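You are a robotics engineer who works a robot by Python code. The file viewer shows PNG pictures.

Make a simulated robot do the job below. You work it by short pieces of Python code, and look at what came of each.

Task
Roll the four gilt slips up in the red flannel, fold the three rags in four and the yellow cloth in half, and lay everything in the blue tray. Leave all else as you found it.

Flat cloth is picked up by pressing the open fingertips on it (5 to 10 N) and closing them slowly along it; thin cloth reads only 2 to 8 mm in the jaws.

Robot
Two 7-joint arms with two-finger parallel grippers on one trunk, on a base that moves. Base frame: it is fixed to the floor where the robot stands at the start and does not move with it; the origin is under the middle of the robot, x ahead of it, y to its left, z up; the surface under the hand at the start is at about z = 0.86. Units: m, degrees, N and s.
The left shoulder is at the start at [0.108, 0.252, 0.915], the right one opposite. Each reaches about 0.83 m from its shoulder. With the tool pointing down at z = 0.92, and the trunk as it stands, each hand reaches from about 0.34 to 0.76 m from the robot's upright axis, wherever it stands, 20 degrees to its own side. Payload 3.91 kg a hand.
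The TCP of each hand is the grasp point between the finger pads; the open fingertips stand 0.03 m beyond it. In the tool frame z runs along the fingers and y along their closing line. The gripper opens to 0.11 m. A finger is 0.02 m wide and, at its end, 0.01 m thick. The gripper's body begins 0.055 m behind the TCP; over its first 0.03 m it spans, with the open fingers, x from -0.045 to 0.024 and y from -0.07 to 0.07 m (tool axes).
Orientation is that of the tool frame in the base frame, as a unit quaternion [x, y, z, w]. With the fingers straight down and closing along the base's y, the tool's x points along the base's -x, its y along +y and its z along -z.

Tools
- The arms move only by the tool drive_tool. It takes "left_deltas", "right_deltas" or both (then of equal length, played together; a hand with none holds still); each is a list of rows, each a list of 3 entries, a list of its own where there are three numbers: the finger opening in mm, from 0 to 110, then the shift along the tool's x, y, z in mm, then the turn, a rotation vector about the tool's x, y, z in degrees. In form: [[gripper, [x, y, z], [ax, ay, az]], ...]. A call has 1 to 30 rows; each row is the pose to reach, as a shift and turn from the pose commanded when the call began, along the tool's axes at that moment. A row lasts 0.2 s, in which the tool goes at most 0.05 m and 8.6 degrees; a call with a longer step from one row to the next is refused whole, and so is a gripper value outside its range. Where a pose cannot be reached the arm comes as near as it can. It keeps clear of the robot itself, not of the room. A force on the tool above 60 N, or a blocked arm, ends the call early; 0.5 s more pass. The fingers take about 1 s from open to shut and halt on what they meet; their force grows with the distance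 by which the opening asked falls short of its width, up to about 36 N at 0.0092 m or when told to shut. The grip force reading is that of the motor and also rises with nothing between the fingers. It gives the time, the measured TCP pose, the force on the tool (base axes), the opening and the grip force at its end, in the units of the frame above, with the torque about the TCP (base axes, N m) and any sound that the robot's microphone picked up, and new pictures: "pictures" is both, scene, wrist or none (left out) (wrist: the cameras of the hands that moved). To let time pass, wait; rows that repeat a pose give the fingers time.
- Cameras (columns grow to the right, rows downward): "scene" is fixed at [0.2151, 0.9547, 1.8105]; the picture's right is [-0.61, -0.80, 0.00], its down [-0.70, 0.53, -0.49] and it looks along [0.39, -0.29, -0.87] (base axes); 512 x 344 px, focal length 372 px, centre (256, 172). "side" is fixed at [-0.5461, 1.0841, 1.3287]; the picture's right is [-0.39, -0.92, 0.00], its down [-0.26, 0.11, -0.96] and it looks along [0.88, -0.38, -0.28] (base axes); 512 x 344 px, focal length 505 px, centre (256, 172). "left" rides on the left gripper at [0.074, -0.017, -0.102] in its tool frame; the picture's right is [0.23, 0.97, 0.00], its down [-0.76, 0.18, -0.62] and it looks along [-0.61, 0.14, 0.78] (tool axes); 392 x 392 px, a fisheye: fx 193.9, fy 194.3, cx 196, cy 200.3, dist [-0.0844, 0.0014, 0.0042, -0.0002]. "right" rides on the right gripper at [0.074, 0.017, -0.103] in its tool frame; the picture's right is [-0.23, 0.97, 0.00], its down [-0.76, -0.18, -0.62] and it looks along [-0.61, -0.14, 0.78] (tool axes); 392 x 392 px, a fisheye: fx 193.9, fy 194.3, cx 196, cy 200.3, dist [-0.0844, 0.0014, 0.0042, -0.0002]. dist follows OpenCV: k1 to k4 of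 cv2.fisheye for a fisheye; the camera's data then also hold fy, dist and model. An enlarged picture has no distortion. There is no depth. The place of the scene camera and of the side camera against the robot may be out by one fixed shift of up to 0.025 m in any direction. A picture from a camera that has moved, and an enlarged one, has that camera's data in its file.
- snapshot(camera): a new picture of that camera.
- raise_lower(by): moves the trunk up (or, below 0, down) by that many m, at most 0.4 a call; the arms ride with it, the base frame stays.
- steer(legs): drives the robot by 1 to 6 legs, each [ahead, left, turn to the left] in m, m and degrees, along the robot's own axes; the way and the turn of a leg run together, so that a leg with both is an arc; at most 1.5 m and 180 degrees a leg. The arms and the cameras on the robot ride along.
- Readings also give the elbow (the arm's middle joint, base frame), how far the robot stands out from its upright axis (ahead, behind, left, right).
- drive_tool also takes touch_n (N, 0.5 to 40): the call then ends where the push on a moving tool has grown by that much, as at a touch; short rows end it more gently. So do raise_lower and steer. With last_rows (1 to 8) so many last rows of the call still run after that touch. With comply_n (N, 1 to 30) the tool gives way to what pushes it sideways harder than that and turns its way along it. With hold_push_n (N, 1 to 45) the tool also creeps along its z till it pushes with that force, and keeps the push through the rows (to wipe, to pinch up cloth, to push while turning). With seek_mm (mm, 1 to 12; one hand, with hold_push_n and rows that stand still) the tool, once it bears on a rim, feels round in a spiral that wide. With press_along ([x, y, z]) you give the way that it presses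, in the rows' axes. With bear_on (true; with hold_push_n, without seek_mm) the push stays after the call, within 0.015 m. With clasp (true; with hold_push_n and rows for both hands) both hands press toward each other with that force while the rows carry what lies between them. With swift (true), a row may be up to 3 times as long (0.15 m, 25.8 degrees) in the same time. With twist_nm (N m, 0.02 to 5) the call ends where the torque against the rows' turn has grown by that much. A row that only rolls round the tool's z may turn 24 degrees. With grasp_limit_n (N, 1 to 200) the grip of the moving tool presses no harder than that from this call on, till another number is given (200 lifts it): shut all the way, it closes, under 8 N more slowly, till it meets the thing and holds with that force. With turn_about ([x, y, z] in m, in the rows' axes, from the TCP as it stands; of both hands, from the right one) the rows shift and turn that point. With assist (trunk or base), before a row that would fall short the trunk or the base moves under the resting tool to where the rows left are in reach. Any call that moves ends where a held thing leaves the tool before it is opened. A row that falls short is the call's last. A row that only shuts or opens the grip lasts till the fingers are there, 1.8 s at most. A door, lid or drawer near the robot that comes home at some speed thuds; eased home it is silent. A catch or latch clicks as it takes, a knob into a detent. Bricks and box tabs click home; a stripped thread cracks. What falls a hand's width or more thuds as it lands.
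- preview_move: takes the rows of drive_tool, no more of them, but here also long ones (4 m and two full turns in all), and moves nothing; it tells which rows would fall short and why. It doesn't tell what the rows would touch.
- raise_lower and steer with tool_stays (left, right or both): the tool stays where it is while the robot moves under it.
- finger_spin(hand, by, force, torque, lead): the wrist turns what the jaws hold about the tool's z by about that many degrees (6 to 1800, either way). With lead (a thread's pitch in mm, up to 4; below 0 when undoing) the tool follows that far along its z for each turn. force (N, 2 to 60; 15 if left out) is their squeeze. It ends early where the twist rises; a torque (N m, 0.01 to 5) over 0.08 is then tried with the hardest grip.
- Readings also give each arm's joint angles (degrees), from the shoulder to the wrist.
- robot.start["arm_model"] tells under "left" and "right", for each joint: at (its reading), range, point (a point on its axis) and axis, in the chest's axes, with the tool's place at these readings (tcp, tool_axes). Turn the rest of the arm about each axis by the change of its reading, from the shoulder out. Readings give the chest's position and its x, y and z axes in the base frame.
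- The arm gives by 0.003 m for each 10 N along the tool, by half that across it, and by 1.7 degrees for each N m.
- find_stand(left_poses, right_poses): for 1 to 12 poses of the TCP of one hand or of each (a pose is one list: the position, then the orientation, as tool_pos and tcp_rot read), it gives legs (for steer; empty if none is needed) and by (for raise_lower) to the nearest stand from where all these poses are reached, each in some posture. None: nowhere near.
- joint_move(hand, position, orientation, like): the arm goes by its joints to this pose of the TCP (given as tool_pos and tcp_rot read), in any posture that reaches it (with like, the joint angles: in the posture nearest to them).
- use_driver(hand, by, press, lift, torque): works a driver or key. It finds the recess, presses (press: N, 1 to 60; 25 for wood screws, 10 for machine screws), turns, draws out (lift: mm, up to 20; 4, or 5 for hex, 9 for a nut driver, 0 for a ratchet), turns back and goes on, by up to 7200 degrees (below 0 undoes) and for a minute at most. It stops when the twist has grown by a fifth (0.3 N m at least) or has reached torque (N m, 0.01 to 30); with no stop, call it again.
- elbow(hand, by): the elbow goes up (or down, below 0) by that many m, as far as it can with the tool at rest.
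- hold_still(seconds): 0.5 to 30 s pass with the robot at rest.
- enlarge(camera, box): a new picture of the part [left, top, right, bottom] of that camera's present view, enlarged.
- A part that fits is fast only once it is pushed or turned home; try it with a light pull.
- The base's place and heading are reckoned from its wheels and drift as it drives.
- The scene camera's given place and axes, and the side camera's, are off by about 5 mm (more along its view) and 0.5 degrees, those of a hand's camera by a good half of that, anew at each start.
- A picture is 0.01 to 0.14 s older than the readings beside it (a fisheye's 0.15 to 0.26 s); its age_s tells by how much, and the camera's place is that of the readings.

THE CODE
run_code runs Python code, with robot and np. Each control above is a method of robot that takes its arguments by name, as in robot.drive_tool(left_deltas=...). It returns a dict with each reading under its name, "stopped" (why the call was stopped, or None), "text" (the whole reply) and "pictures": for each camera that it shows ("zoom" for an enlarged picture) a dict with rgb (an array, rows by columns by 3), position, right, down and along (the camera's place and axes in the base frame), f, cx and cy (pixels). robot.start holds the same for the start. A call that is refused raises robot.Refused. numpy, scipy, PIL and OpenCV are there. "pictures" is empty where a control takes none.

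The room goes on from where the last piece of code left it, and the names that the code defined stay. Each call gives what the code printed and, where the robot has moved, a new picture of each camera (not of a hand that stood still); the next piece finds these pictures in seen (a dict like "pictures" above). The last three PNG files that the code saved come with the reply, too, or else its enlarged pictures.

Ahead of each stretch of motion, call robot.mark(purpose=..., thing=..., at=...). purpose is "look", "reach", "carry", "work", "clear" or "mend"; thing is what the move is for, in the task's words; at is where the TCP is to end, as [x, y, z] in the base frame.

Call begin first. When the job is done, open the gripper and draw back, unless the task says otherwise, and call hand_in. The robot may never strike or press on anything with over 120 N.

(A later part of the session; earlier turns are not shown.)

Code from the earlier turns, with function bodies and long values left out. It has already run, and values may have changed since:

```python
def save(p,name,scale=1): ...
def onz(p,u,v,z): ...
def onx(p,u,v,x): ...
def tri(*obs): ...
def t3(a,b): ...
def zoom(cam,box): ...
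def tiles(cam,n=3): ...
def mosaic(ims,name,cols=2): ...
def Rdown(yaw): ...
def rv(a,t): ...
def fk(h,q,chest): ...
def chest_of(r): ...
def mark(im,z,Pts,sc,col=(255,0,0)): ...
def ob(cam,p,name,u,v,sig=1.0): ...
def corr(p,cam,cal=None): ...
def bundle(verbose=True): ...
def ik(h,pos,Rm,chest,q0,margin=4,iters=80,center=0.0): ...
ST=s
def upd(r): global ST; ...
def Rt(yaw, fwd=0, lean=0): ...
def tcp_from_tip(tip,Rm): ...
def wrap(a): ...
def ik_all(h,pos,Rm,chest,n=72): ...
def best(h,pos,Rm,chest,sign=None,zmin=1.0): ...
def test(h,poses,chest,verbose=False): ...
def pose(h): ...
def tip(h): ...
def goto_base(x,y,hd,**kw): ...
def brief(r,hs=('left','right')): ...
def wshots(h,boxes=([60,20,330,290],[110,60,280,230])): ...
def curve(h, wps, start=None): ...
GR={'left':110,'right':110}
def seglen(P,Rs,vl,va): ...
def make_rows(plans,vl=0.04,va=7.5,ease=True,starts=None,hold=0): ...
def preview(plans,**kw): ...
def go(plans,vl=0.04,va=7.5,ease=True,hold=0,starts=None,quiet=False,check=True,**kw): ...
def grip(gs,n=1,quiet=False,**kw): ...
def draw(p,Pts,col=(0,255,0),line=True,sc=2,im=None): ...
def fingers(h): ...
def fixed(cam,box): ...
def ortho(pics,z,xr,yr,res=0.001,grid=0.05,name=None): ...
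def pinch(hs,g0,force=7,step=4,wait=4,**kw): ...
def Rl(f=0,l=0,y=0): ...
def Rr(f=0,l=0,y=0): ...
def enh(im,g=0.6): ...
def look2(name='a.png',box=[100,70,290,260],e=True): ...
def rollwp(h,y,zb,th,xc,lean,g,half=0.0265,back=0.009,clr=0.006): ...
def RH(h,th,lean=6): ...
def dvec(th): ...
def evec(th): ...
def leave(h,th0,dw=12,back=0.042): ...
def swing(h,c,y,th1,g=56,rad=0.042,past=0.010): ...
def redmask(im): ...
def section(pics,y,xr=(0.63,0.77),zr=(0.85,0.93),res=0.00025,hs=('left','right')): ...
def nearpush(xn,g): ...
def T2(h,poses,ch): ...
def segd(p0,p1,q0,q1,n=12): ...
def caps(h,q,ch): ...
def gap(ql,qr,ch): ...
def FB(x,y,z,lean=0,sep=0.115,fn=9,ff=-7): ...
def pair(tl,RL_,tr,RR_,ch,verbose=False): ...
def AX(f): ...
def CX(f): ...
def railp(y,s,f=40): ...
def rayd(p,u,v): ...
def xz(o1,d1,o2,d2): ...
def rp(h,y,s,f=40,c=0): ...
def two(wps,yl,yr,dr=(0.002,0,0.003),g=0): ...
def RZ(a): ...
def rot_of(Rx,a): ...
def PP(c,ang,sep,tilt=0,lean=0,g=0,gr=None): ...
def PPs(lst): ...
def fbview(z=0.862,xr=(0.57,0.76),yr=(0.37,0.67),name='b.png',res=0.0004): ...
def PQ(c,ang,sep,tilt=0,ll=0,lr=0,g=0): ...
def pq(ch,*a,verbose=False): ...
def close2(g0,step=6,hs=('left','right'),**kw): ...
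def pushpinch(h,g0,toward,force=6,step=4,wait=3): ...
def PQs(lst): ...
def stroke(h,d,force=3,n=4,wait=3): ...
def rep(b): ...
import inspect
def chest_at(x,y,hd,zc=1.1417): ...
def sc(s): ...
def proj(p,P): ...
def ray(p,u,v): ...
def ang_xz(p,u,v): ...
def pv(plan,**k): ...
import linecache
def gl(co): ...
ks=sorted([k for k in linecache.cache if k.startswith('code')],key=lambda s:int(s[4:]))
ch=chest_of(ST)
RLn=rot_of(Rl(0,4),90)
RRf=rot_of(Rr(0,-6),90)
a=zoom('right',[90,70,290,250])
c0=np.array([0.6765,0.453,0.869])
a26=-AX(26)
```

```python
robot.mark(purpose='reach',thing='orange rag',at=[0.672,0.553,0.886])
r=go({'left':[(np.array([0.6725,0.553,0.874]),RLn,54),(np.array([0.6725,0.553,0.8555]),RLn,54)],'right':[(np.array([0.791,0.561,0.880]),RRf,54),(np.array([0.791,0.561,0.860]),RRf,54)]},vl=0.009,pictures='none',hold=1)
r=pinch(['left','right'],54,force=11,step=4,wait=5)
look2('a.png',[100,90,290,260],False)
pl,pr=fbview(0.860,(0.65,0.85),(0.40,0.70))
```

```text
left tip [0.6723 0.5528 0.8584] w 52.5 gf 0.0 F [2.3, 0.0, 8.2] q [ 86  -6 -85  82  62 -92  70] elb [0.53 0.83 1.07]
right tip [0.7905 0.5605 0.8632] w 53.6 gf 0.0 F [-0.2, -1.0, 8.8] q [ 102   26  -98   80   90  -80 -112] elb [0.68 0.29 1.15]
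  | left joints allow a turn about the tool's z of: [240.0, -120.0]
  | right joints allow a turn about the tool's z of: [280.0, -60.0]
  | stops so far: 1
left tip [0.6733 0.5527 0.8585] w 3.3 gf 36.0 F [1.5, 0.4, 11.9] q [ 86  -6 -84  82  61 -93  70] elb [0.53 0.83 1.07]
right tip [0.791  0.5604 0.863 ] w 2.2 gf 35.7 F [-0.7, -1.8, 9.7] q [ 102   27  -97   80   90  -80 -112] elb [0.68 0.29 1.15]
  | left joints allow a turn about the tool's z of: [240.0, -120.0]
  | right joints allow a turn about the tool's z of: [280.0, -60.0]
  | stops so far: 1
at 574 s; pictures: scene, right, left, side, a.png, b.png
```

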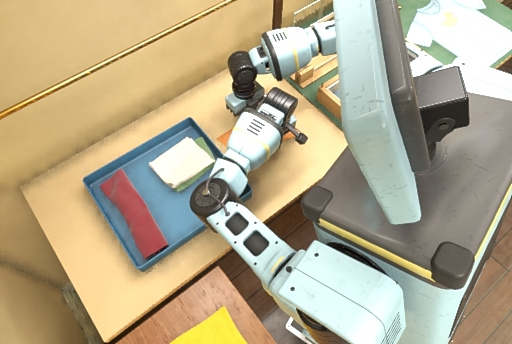

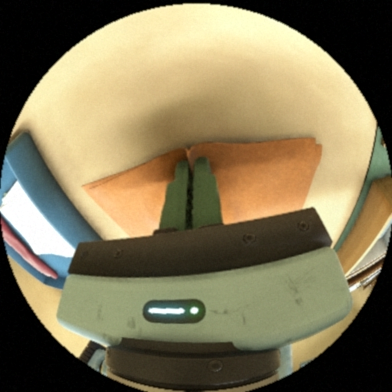

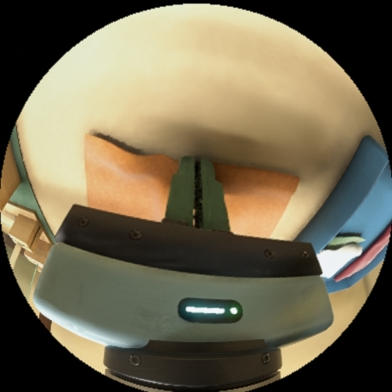

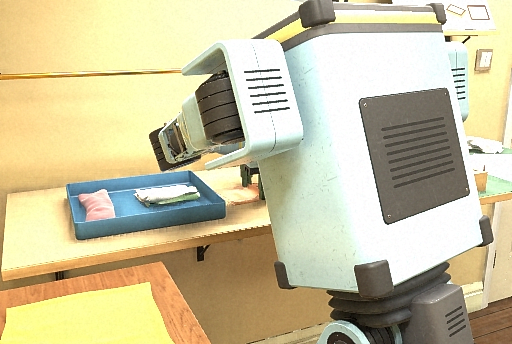

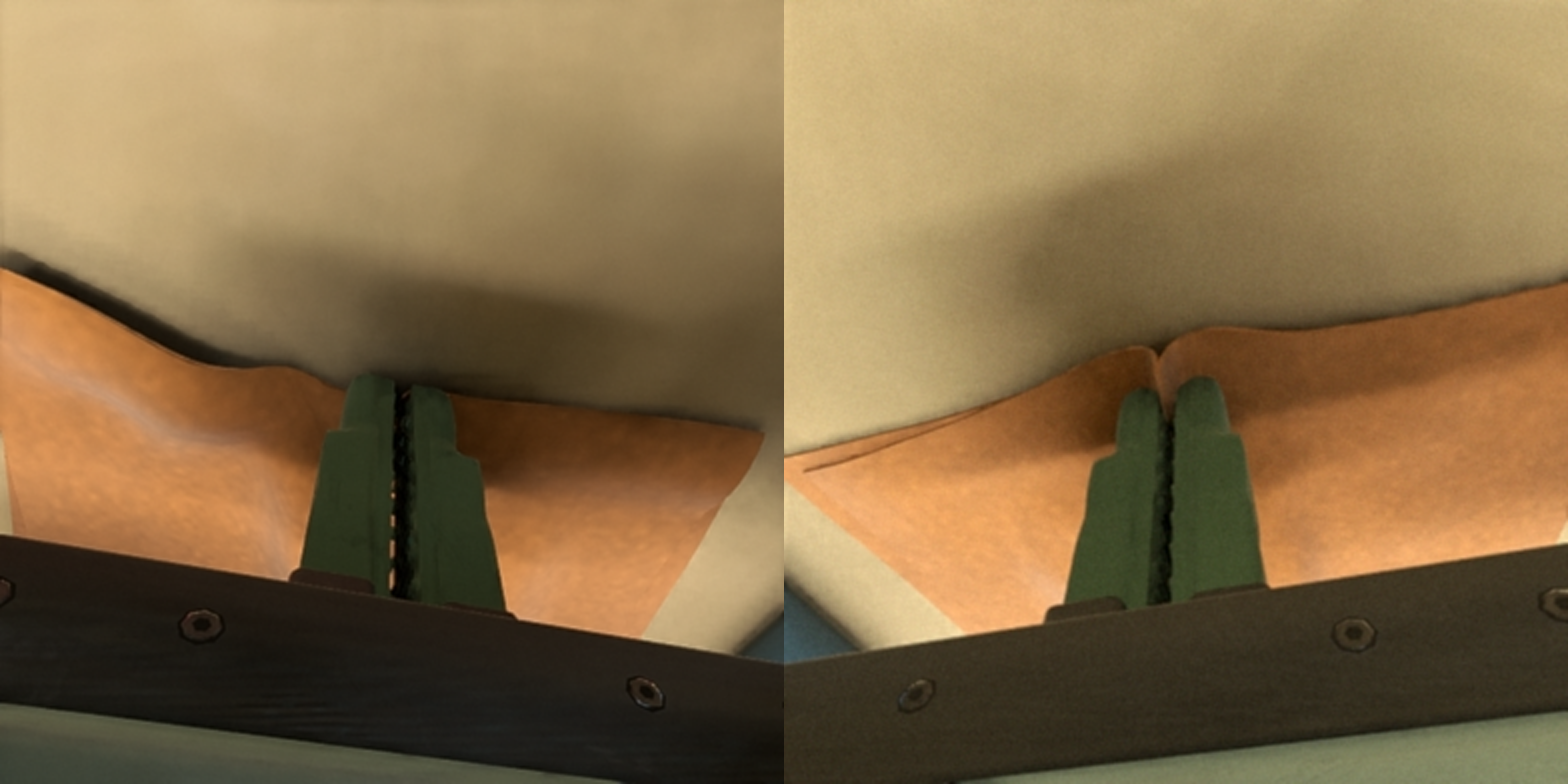

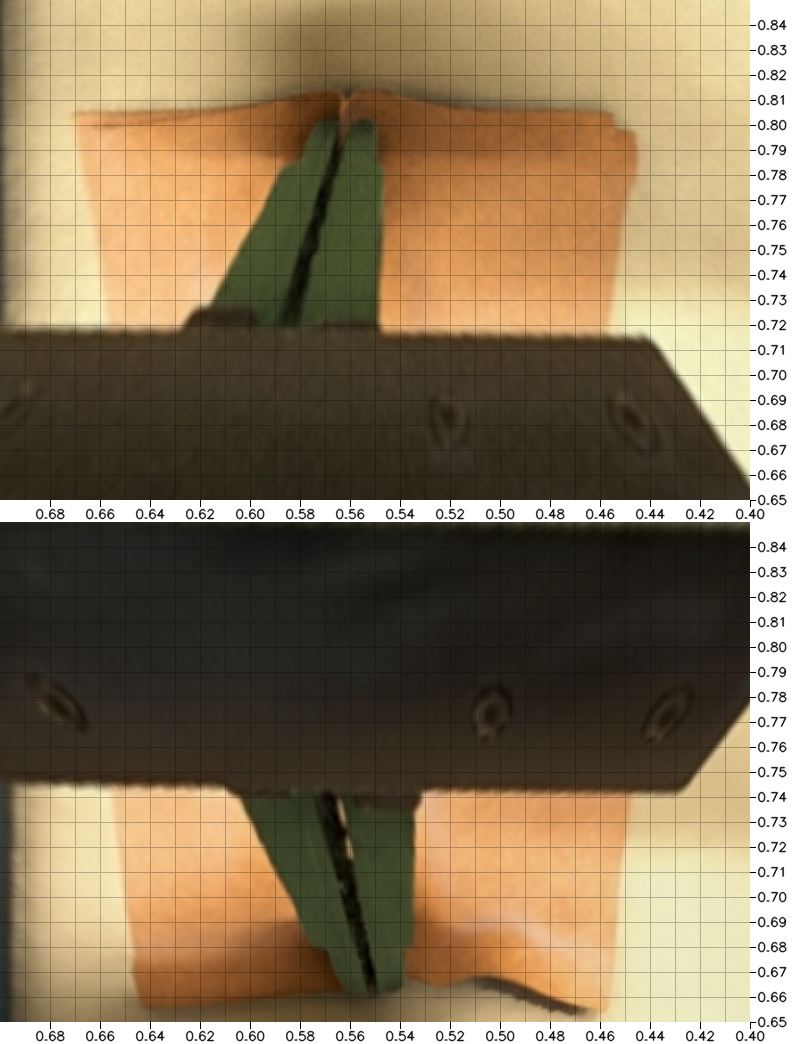

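```python
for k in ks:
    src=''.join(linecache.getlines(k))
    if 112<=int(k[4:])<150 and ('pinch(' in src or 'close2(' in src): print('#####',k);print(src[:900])
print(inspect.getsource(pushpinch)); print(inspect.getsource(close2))
a=zoom('right',[160,125,225,190]); save(a,'a.png',2)
b=zoom('left',[165,125,230,190]); save(b,'b.png',2)
```

```text
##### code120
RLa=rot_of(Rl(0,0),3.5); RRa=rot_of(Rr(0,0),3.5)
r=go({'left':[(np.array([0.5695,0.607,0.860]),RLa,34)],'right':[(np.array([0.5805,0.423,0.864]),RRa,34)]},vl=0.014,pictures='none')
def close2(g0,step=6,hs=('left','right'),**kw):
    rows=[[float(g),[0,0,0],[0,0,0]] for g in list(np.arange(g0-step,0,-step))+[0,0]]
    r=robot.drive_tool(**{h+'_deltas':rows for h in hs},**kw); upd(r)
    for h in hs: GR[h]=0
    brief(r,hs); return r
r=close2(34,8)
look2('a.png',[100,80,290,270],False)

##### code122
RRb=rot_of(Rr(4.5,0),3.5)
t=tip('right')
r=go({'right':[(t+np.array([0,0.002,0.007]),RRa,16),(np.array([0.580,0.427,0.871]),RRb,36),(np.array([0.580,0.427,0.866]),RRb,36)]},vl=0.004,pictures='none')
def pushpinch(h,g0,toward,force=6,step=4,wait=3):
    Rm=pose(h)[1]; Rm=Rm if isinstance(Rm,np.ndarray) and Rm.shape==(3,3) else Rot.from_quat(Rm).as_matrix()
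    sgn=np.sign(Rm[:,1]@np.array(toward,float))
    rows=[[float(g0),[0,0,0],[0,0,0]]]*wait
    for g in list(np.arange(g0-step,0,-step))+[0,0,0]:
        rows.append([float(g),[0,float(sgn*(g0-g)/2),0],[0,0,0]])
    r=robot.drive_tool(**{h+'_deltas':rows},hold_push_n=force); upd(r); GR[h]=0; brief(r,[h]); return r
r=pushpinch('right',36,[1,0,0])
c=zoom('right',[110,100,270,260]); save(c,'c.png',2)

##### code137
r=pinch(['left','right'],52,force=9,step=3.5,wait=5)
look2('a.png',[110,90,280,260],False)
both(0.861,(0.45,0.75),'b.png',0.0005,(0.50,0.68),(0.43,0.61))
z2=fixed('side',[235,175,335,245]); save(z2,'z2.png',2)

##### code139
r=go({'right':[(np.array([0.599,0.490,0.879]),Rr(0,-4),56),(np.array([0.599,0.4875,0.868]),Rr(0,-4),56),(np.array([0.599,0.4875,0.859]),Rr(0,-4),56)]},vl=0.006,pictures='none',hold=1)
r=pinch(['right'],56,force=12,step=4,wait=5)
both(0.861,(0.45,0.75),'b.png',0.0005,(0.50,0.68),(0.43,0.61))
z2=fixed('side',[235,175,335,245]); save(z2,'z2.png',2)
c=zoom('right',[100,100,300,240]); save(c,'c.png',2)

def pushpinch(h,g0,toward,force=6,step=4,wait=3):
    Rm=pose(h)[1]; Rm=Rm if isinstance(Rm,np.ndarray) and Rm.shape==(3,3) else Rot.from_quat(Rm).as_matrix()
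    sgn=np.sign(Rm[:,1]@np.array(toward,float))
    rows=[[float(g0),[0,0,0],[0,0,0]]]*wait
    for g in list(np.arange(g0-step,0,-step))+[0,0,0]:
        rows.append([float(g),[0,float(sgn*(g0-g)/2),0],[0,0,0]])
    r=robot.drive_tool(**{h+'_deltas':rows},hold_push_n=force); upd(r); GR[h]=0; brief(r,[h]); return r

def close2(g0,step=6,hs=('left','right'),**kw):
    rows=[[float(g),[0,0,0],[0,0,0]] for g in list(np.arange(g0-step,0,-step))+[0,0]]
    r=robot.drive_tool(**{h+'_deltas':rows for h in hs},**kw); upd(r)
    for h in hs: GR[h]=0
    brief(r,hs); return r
at 574 s; pictures: a.png, b.png
```

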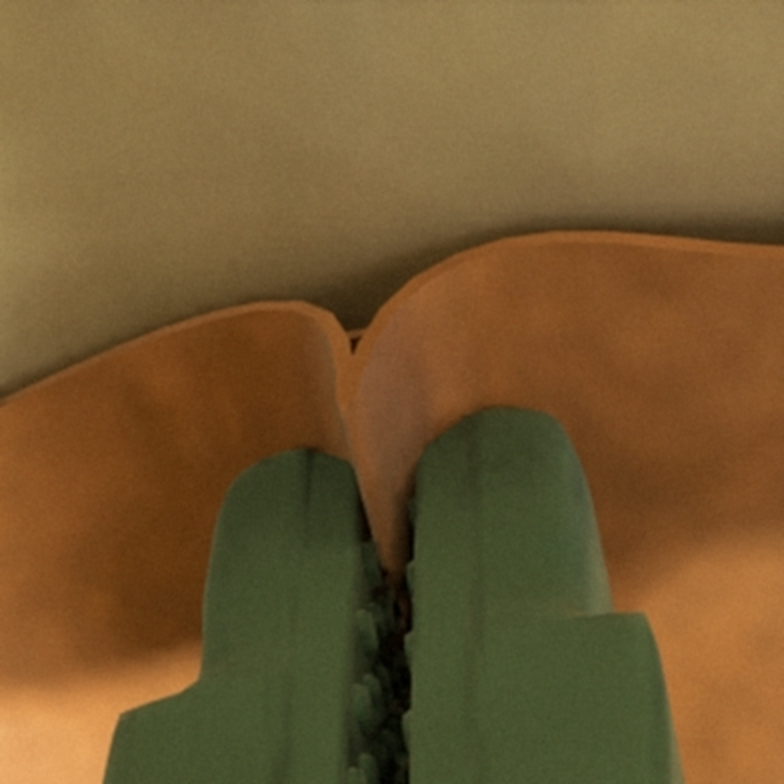

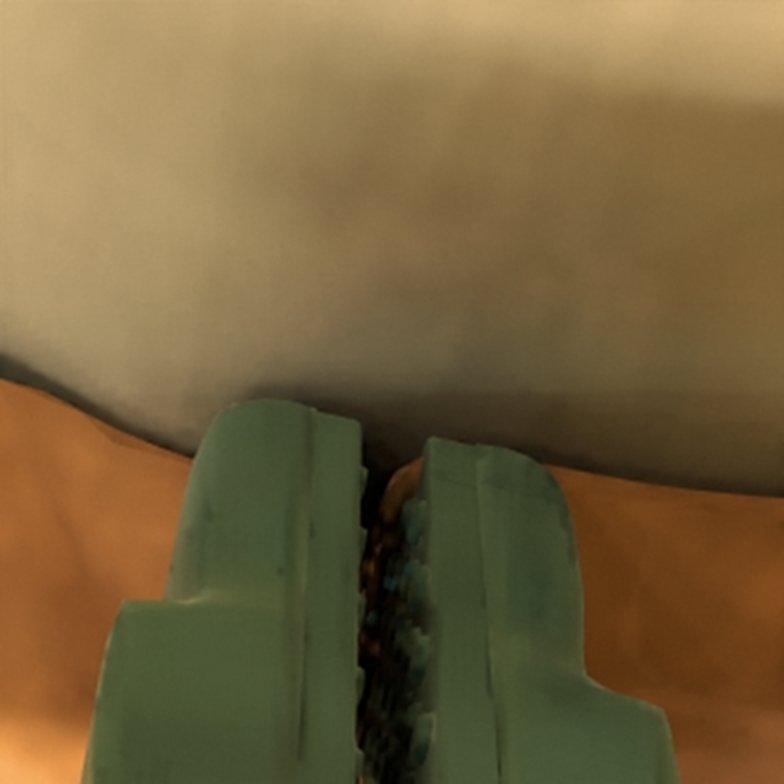

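```python
robot.mark(purpose='mend',thing='orange rag',at=[0.791,0.5605,0.893])
r=upd(robot.drive_tool(right_deltas=[[float(g),[0,0,0],[0,0,0]] for g in (10,18,26,34,42,50,56,56)],hold_push_n=6));GR['right']=56
brief(r,['left','right'])
pl,pr=fbview(0.860,(0.65,0.85),(0.40,0.70))
a=zoom('right',[120,100,280,220]); save(a,'a.png',2)
```

```text
left tip [0.6733 0.5527 0.8585] w 3.3 gf 35.9 F [0.9, -0.1, 11.4] q [ 86  -6 -84  82  61 -93  70] elb [0.53 0.83 1.07]
right tip [0.7907 0.5625 0.8633] w 55.1 gf 0.0 F [-0.5, 1.6, 5.8] q [ 102   26  -97   80   90  -80 -112] elb [0.68 0.29 1.15]
  | right joints allow a turn about the tool's z of: [280.0, -60.0]
  | stops so far: 1
at 577 s; pictures: scene, right, side, b.png, a.png
```

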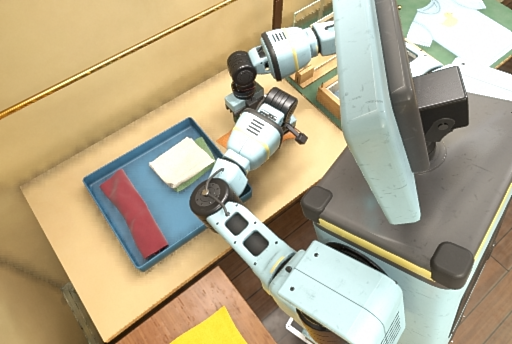

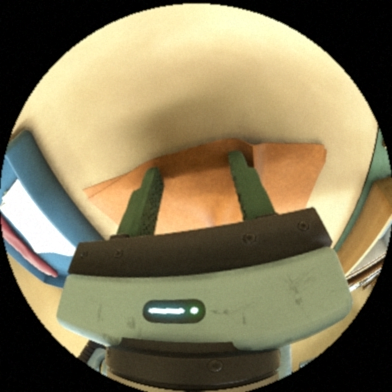

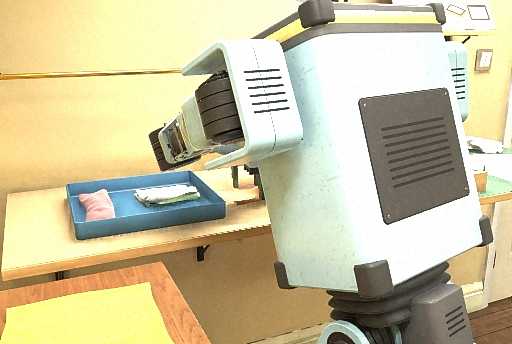

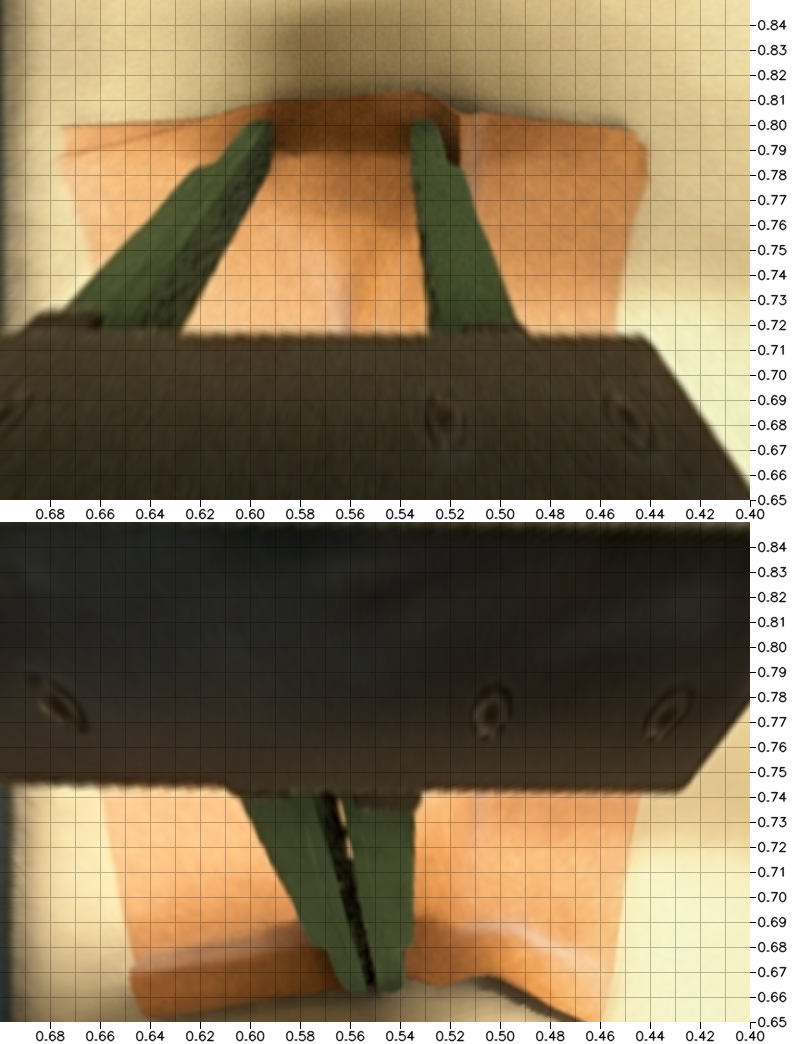

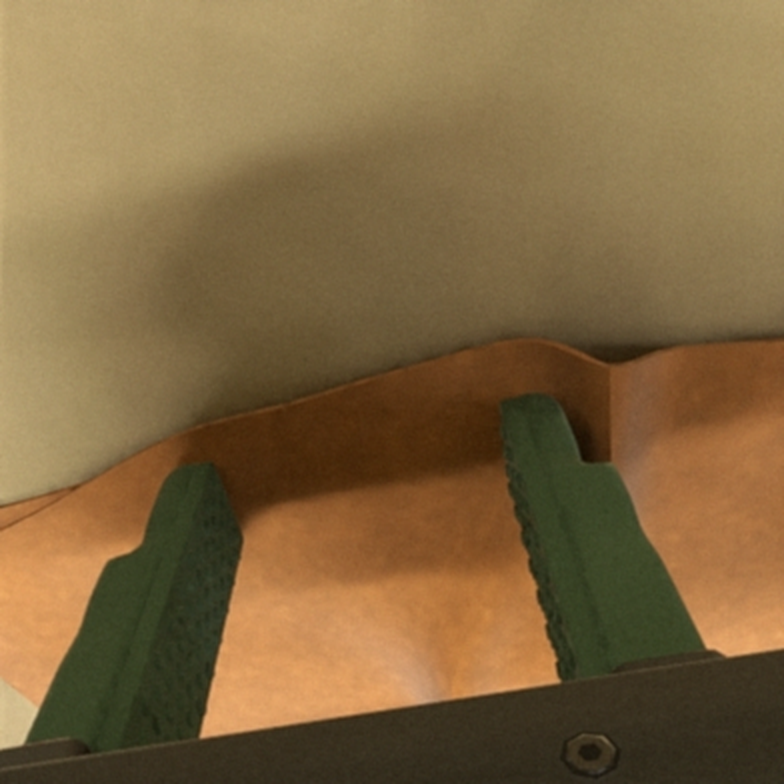

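```python
r=pinch(['right'],56,force=17,step=4,wait=6)
pl,pr=fbview(0.860,(0.65,0.85),(0.40,0.70))
a=zoom('right',[140,110,250,200]); save(a,'a.png',2)
```

```text
right tip [0.7914 0.5615 0.8631] w 11.5 gf 24.7 F [-0.9, -1.8, 16.5] q [ 101   26  -97   80   89  -80 -112] elb [0.68 0.29 1.15]
  | right joints allow a turn about the tool's z of: [280.0, -60.0]
  | stops so far: 1
at 584 s; pictures: scene, right, side, b.png, a.png
```

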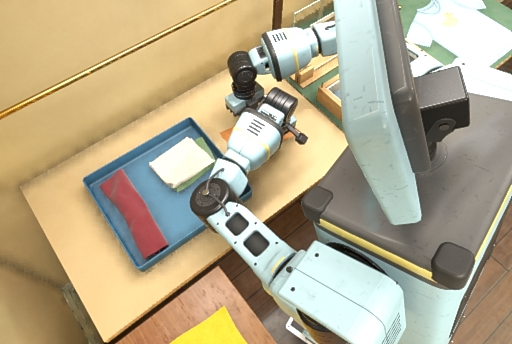

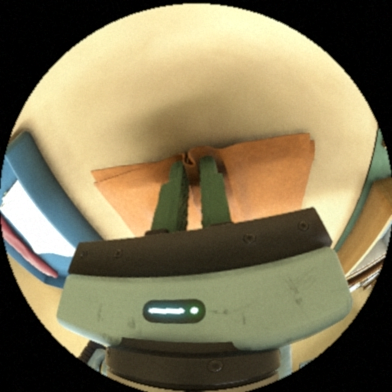

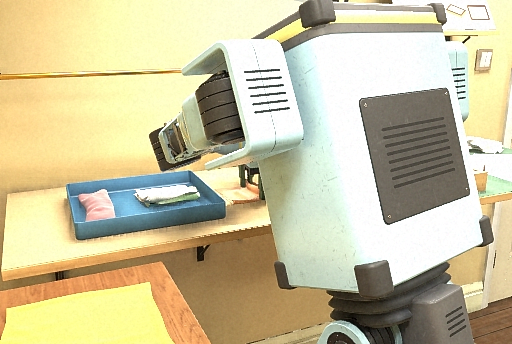

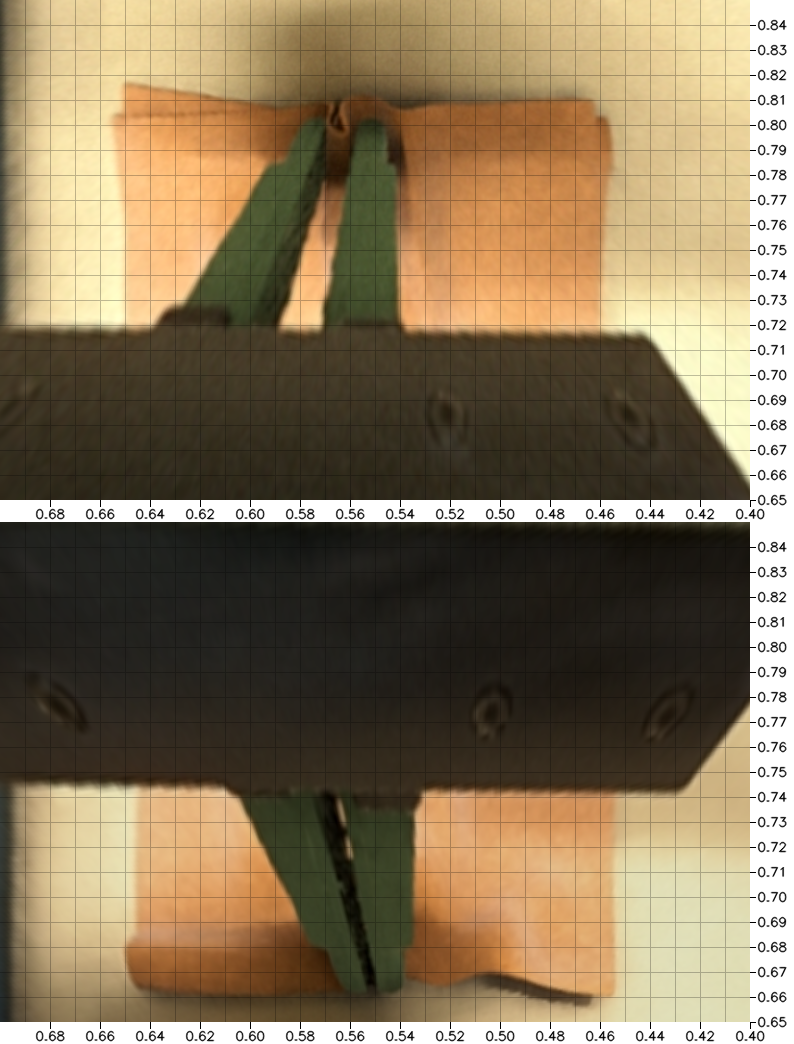

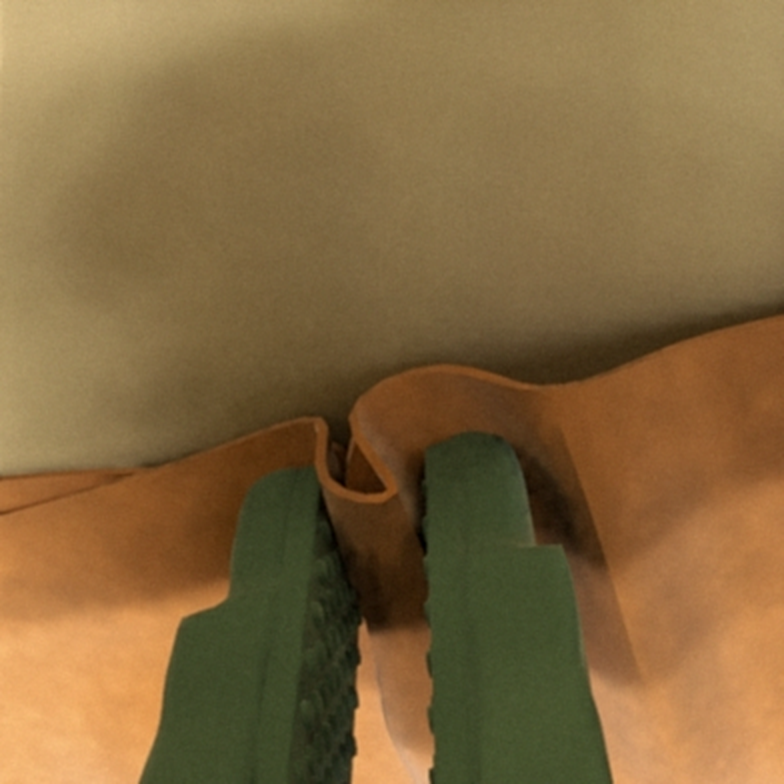

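```python
robot.mark(purpose='work',thing='orange rag',at=[0.673,0.553,1.06])
tl,tr=np.array(tip('left')),np.array(tip('right'))
r=go({'left':[(tl+np.array([0,0,0.014]),RLn,0),(tl+np.array([0,0,0.06]),RLn,0)],'right':[(tr+np.array([0,0,0.015]),RRf,0),(tr+np.array([0,0,0.061]),RRf,0)]},vl=0.009,pictures='none')
look2('a.png',[90,80,300,260],False)
```

```text
left tip [0.6741 0.5526 0.9141] w 3.0 gf 35.8 F [0.0, -0.1, 0.3] q [ 90  -6 -79  84  66 -99  71] elb [0.54 0.83 1.09]
right tip [0.7901 0.5605 0.9145] w 10.7 gf 23.7 F [-0.6, -0.5, -0.5] q [ 105   28  -93   82   93  -86 -111] elb [0.68 0.28 1.17]
  | left joints allow a turn about the tool's z of: [240.0, -110.0]
  | right joints allow a turn about the tool's z of: [280.0, -60.0]
  | stops so far: 1
at 586 s; pictures: scene, right, left, side, a.png
```

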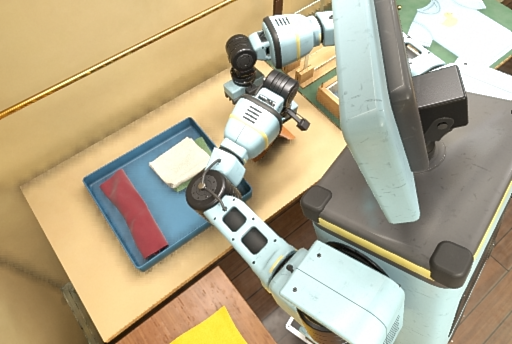

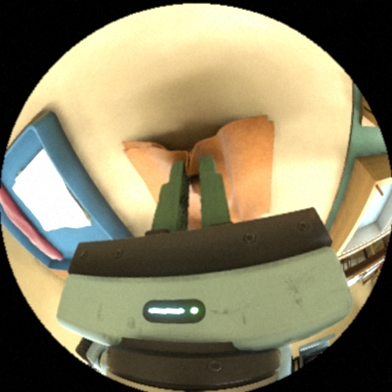

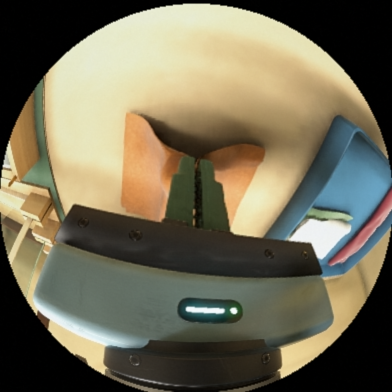

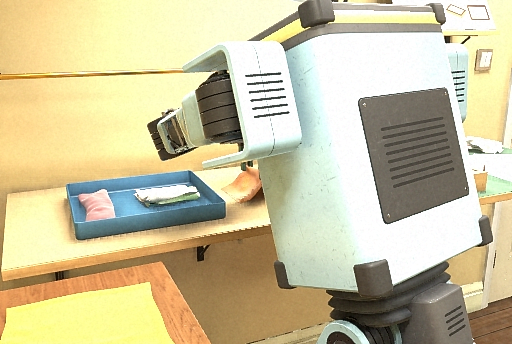

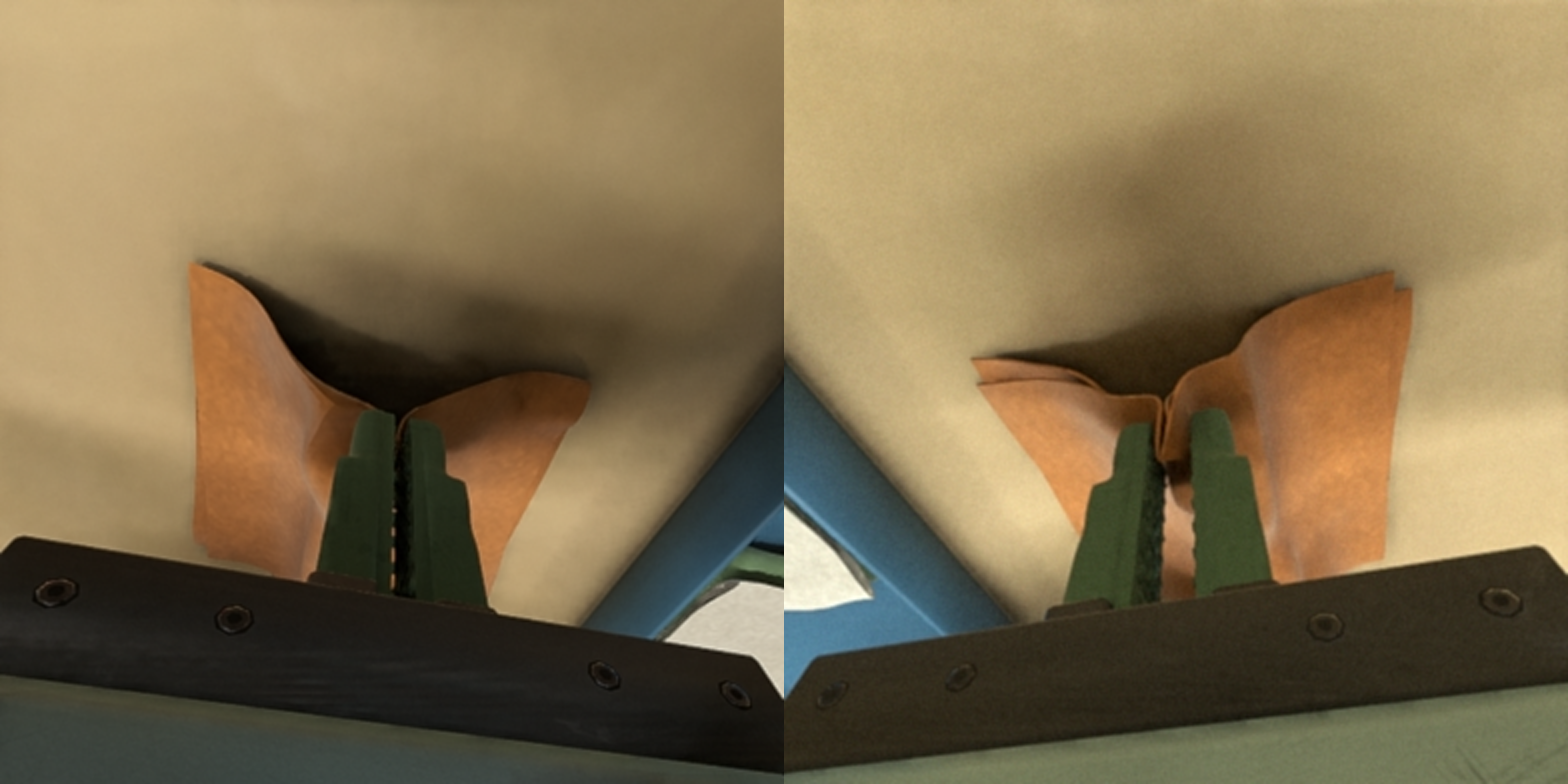

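```python
robot.mark(purpose='carry',thing='orange rag',at=[0.735,0.865,0.93])
sep=0.1165; DR=np.array([0.0005,0,0.003]); yc=0.808
plan=PQs([((0.732,0.557,0.97),183,sep,0,4,-6),((0.735,0.57,1.045),177,sep,0,4,-6),((0.762,0.68,1.07),135,sep,2,4,-6),((0.82,0.785,1.055),98,sep,6,4,-6),((0.860,yc,1.018),90,sep,9,4,-6)])
r=go(plan,vl=0.022,va=6,pictures='none')
z2=fixed('side',[110,120,240,225]); save(z2,'z2.png',2)
look2('a.png',[130,70,270,230],False)
```

```text
left tip [0.8618 0.8661 1.0183] w 3.3 gf 36.6 F [-0.2, -0.3, 0.5] q [109  13 -78  47  82 -88 -73] elb [0.53 0.95 1.2 ]
right tip [0.8609 0.7499 1.0206] w 11.1 gf 25.0 F [0.4, 0.1, -0.4] q [116  -5 -95  42  92 -81 -28] elb [0.65 0.47 1.23]
  | left joints allow a turn about the tool's z of: [100.0, -240.0]
  | right joints allow a turn about the tool's z of: [200.0, -140.0]
  | stops so far: 1
at 593 s; pictures: scene, right, left, side, z2.png, a.png
```

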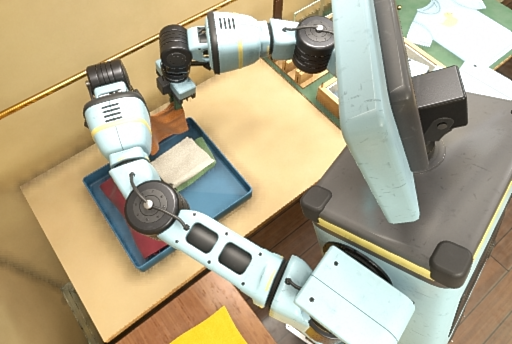

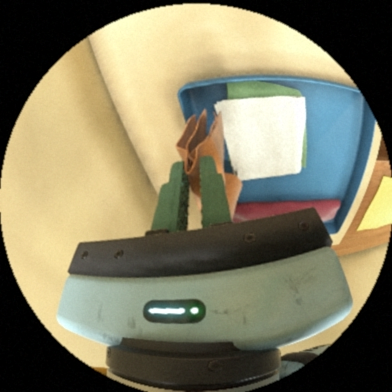

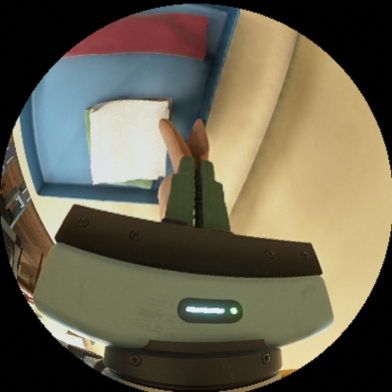

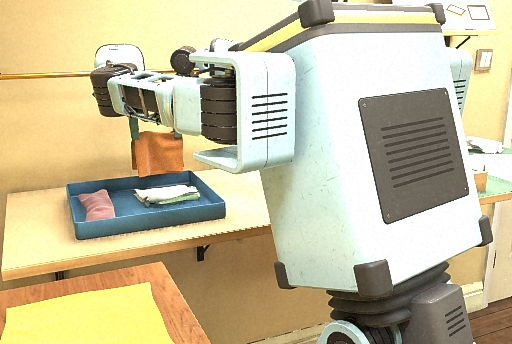

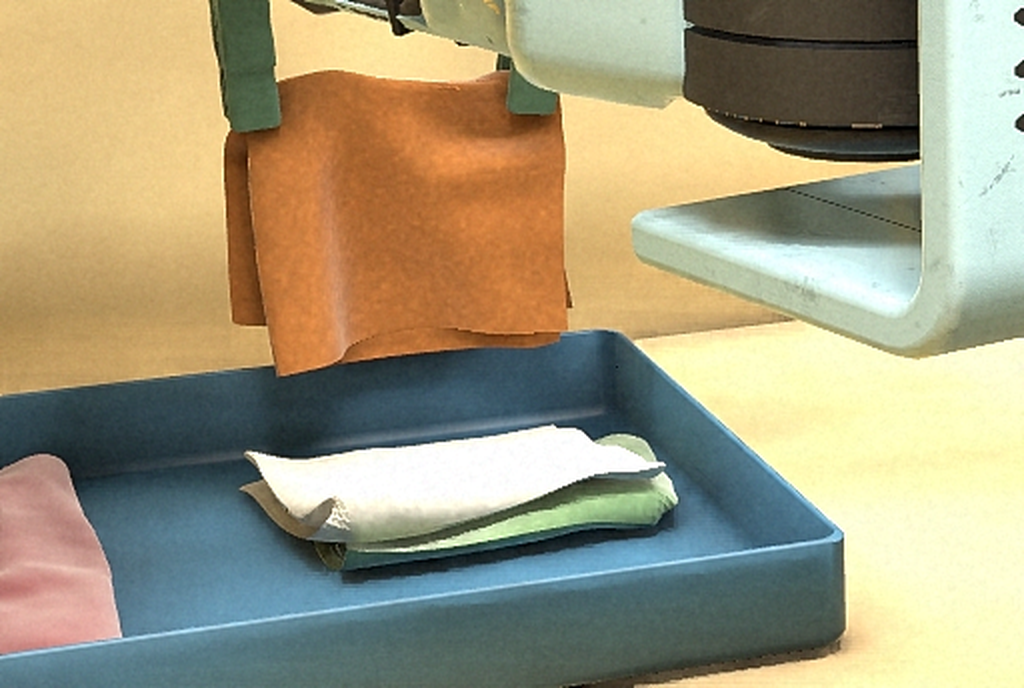

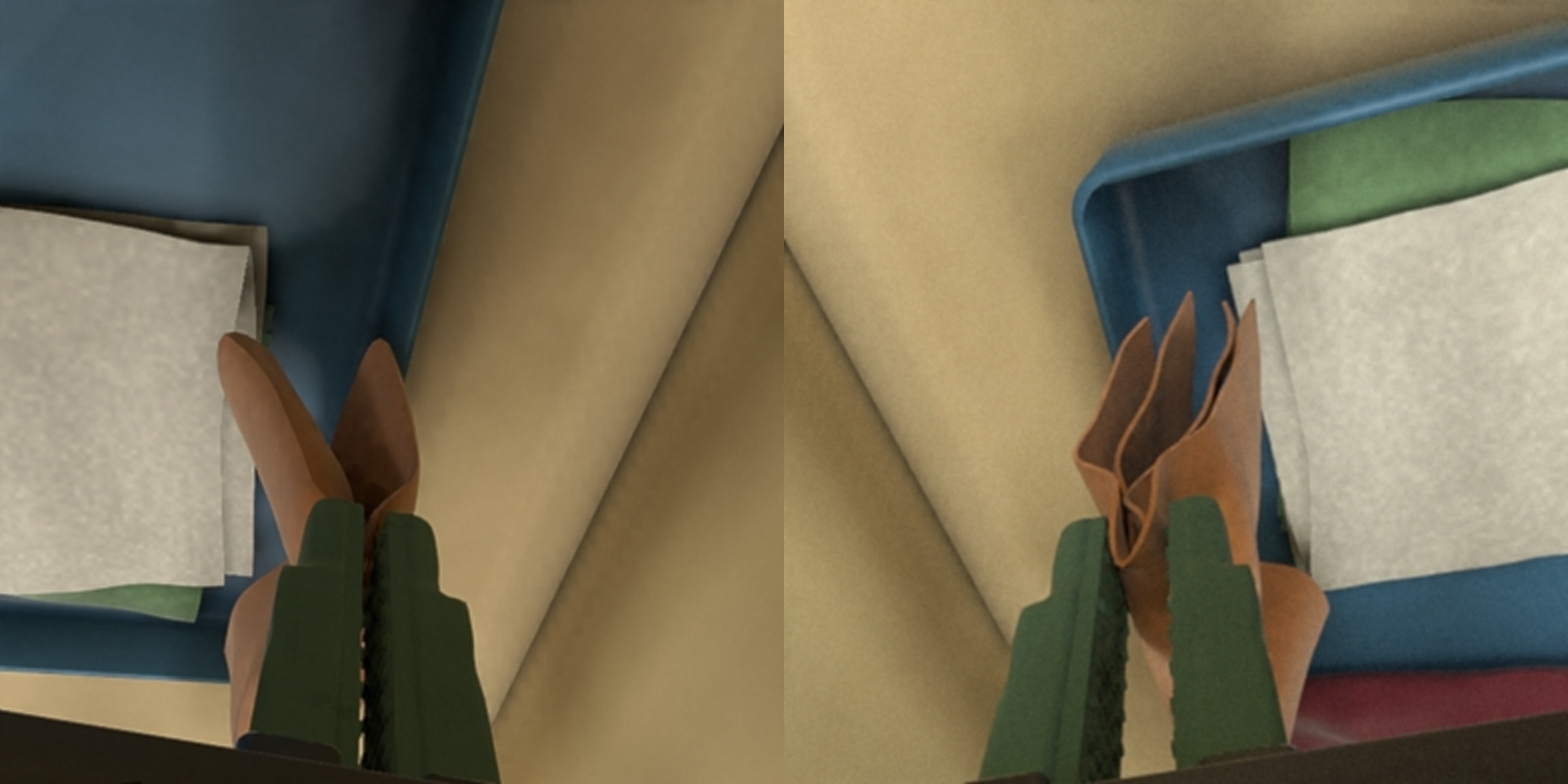

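```python
robot.mark(purpose='carry',thing='orange rag',at=[0.722,0.868,0.93])
sep=0.120
r=go(PQs([((0.852,yc,0.998),90,sep,11,4,-6),((0.842,yc,0.981),90,sep,15,4,-6),((0.812,yc,0.958),90,sep,22,4,-6),((0.770,yc,0.929),90,sep,31,4,-6),((0.740,yc,0.908),90,sep,38,4,-6)]),vl=0.012,va=5,pictures='none')
z2=fixed('side',[120,150,220,222]); save(z2,'z2.png',2)
look2('a.png',[90,80,300,260],False)
```

```text
left tip [0.7394 0.867  0.9076] w 3.3 gf 36.7 F [1.2, -1.2, 1.0] q [ 87  48 -82 113  44 -60 -34] elb [0.38 1.1  1.11]
right tip [0.7406 0.7483 0.9115] w 11.1 gf 24.4 F [-0.1, 0.9, 1.0] q [ 116   -2 -115   93   56  -75   30] elb [0.66 0.45 1.22]
  | left joints allow a turn about the tool's z of: [180.0, -280.0]
  | right joints allow a turn about the tool's z of: [200.0, -130.0]
  | stops so far: 1
at 597 s; pictures: scene, right, left, side, z2.png, a.png
```

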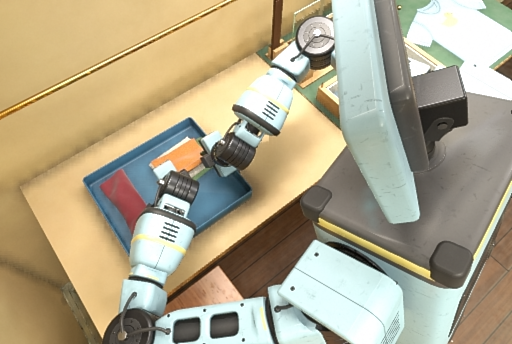

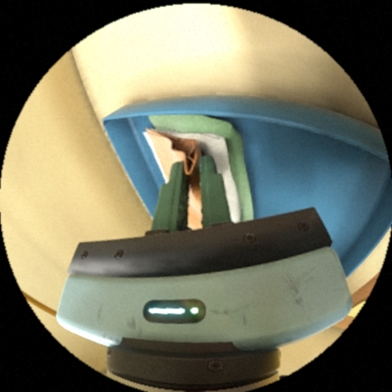

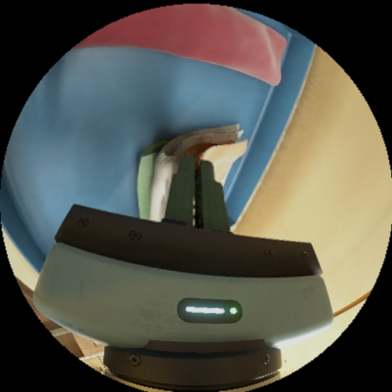

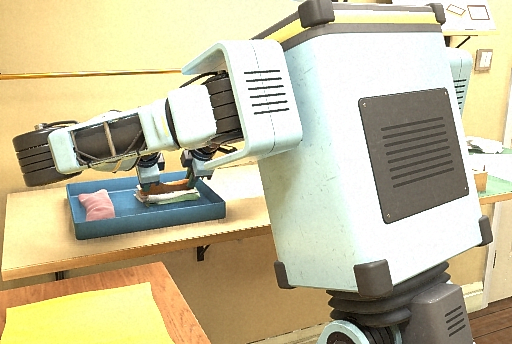

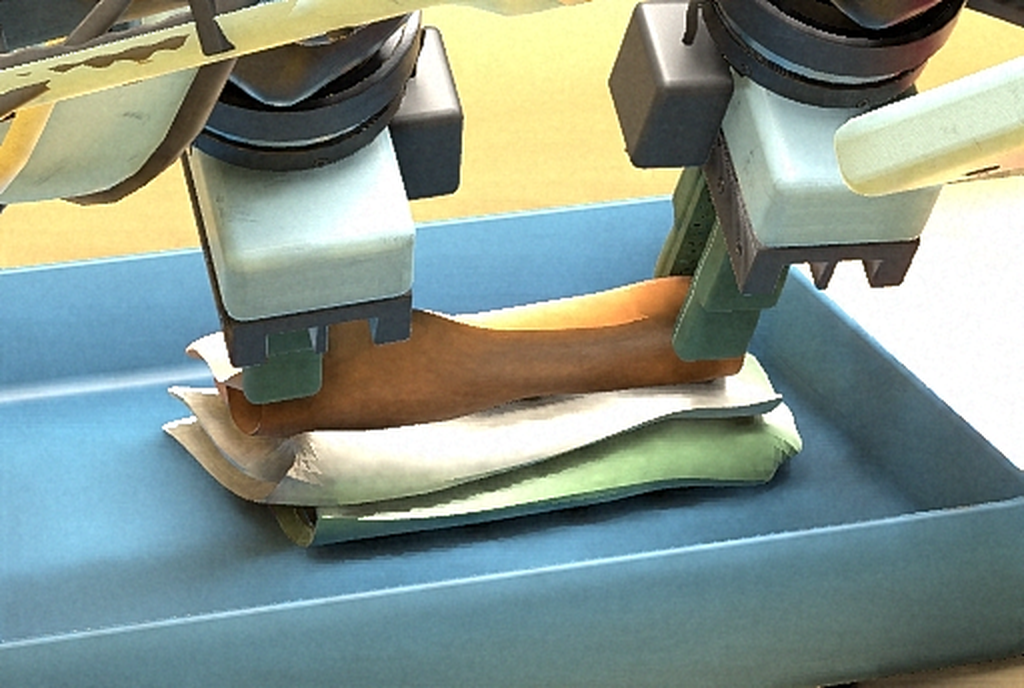

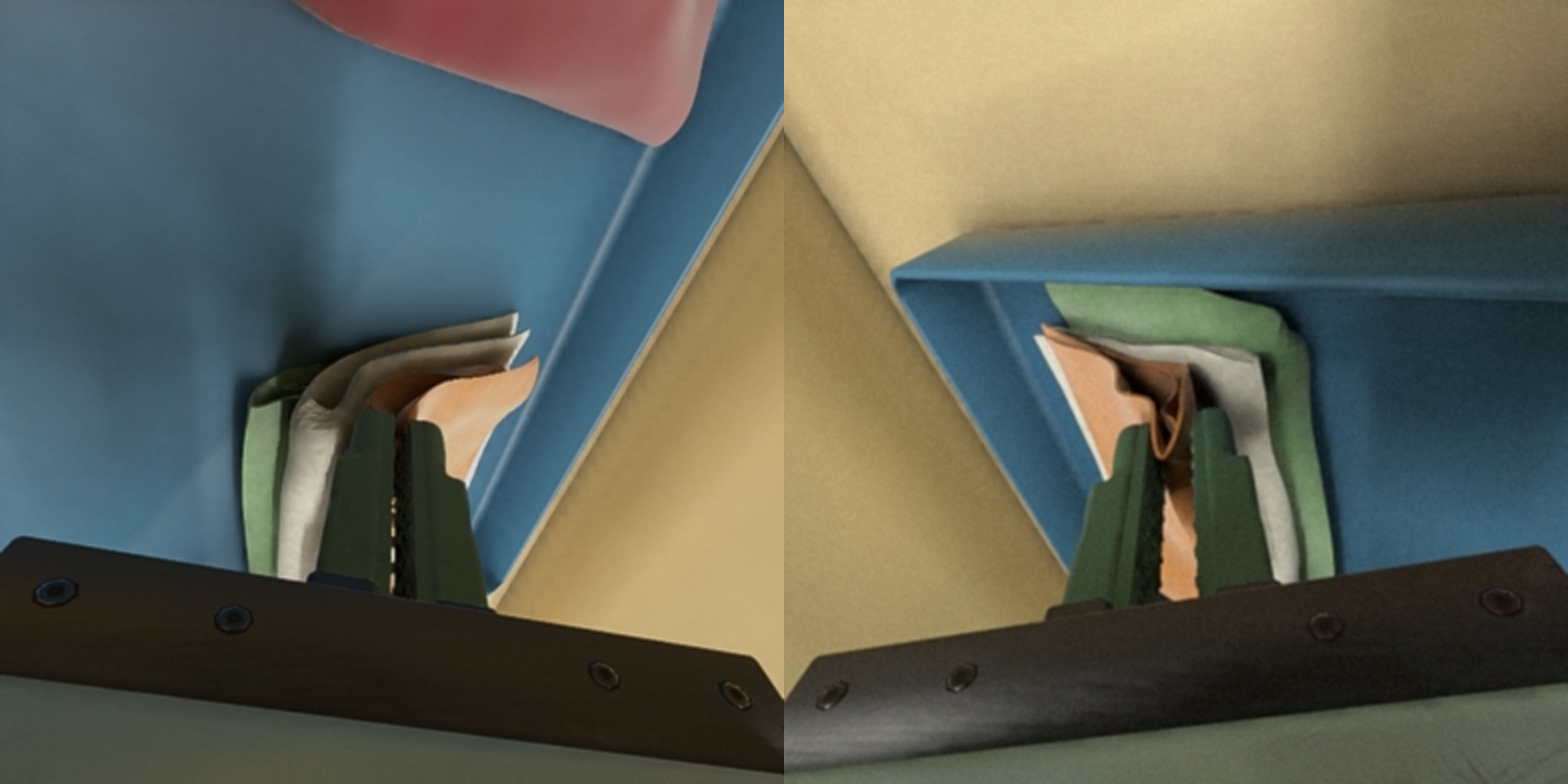

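```python
c0=np.array([0.737,yc,0.902])
r=go(PQs([(c0,90,sep,40,4,-6,0)]),vl=0.005,pictures='none',quiet=True)
robot.mark(purpose='clear',thing='orange rag',at=[0.74,0.80,1.03])
r=go(PQs([(c0+np.array([.002,0,.0015]),90,sep,40,4,-6,18),(c0-AX(40)*.006+np.array([.003,0,.002]),90,sep,40,4,-6,26),(c0-AX(40)*.035,90,sep,39,4,-6,28),(c0+np.array([-.025,0,.06]),90,.13,29,4,-6,32),((0.72,0.805,1.01),90,.17,15,2,-2,44)]),vl=0.014,pictures='none')
p=fixed('side',[130,165,210,218]); save(p,'s.png',2)
pl=zoom('left',[130,90,290,250]); save(pl,'l.png',2)
pr=zoom('right',[110,90,270,250]); save(pr,'r.png',2)
```

```text
left tip [0.7206 0.8904 1.0094] w 44.4 gf 0.0 F [0.3, -0.3, 0.6] q [104  43 -78 102  79 -86 -48] elb [0.42 1.08 1.18]
right tip [0.7201 0.7199 1.0132] w 44.4 gf 0.2 F [0.0, -0.3, 0.0] q [122   7 -99  90  86 -82   9] elb [0.67 0.4  1.26]
  | left joints allow a turn about the tool's z of: [120.0, -220.0]
  | right joints allow a turn about the tool's z of: [160.0, -180.0]
  | stops so far: 1
at 601 s; pictures: scene, right, left, side, s.png, l.png, r.png
```

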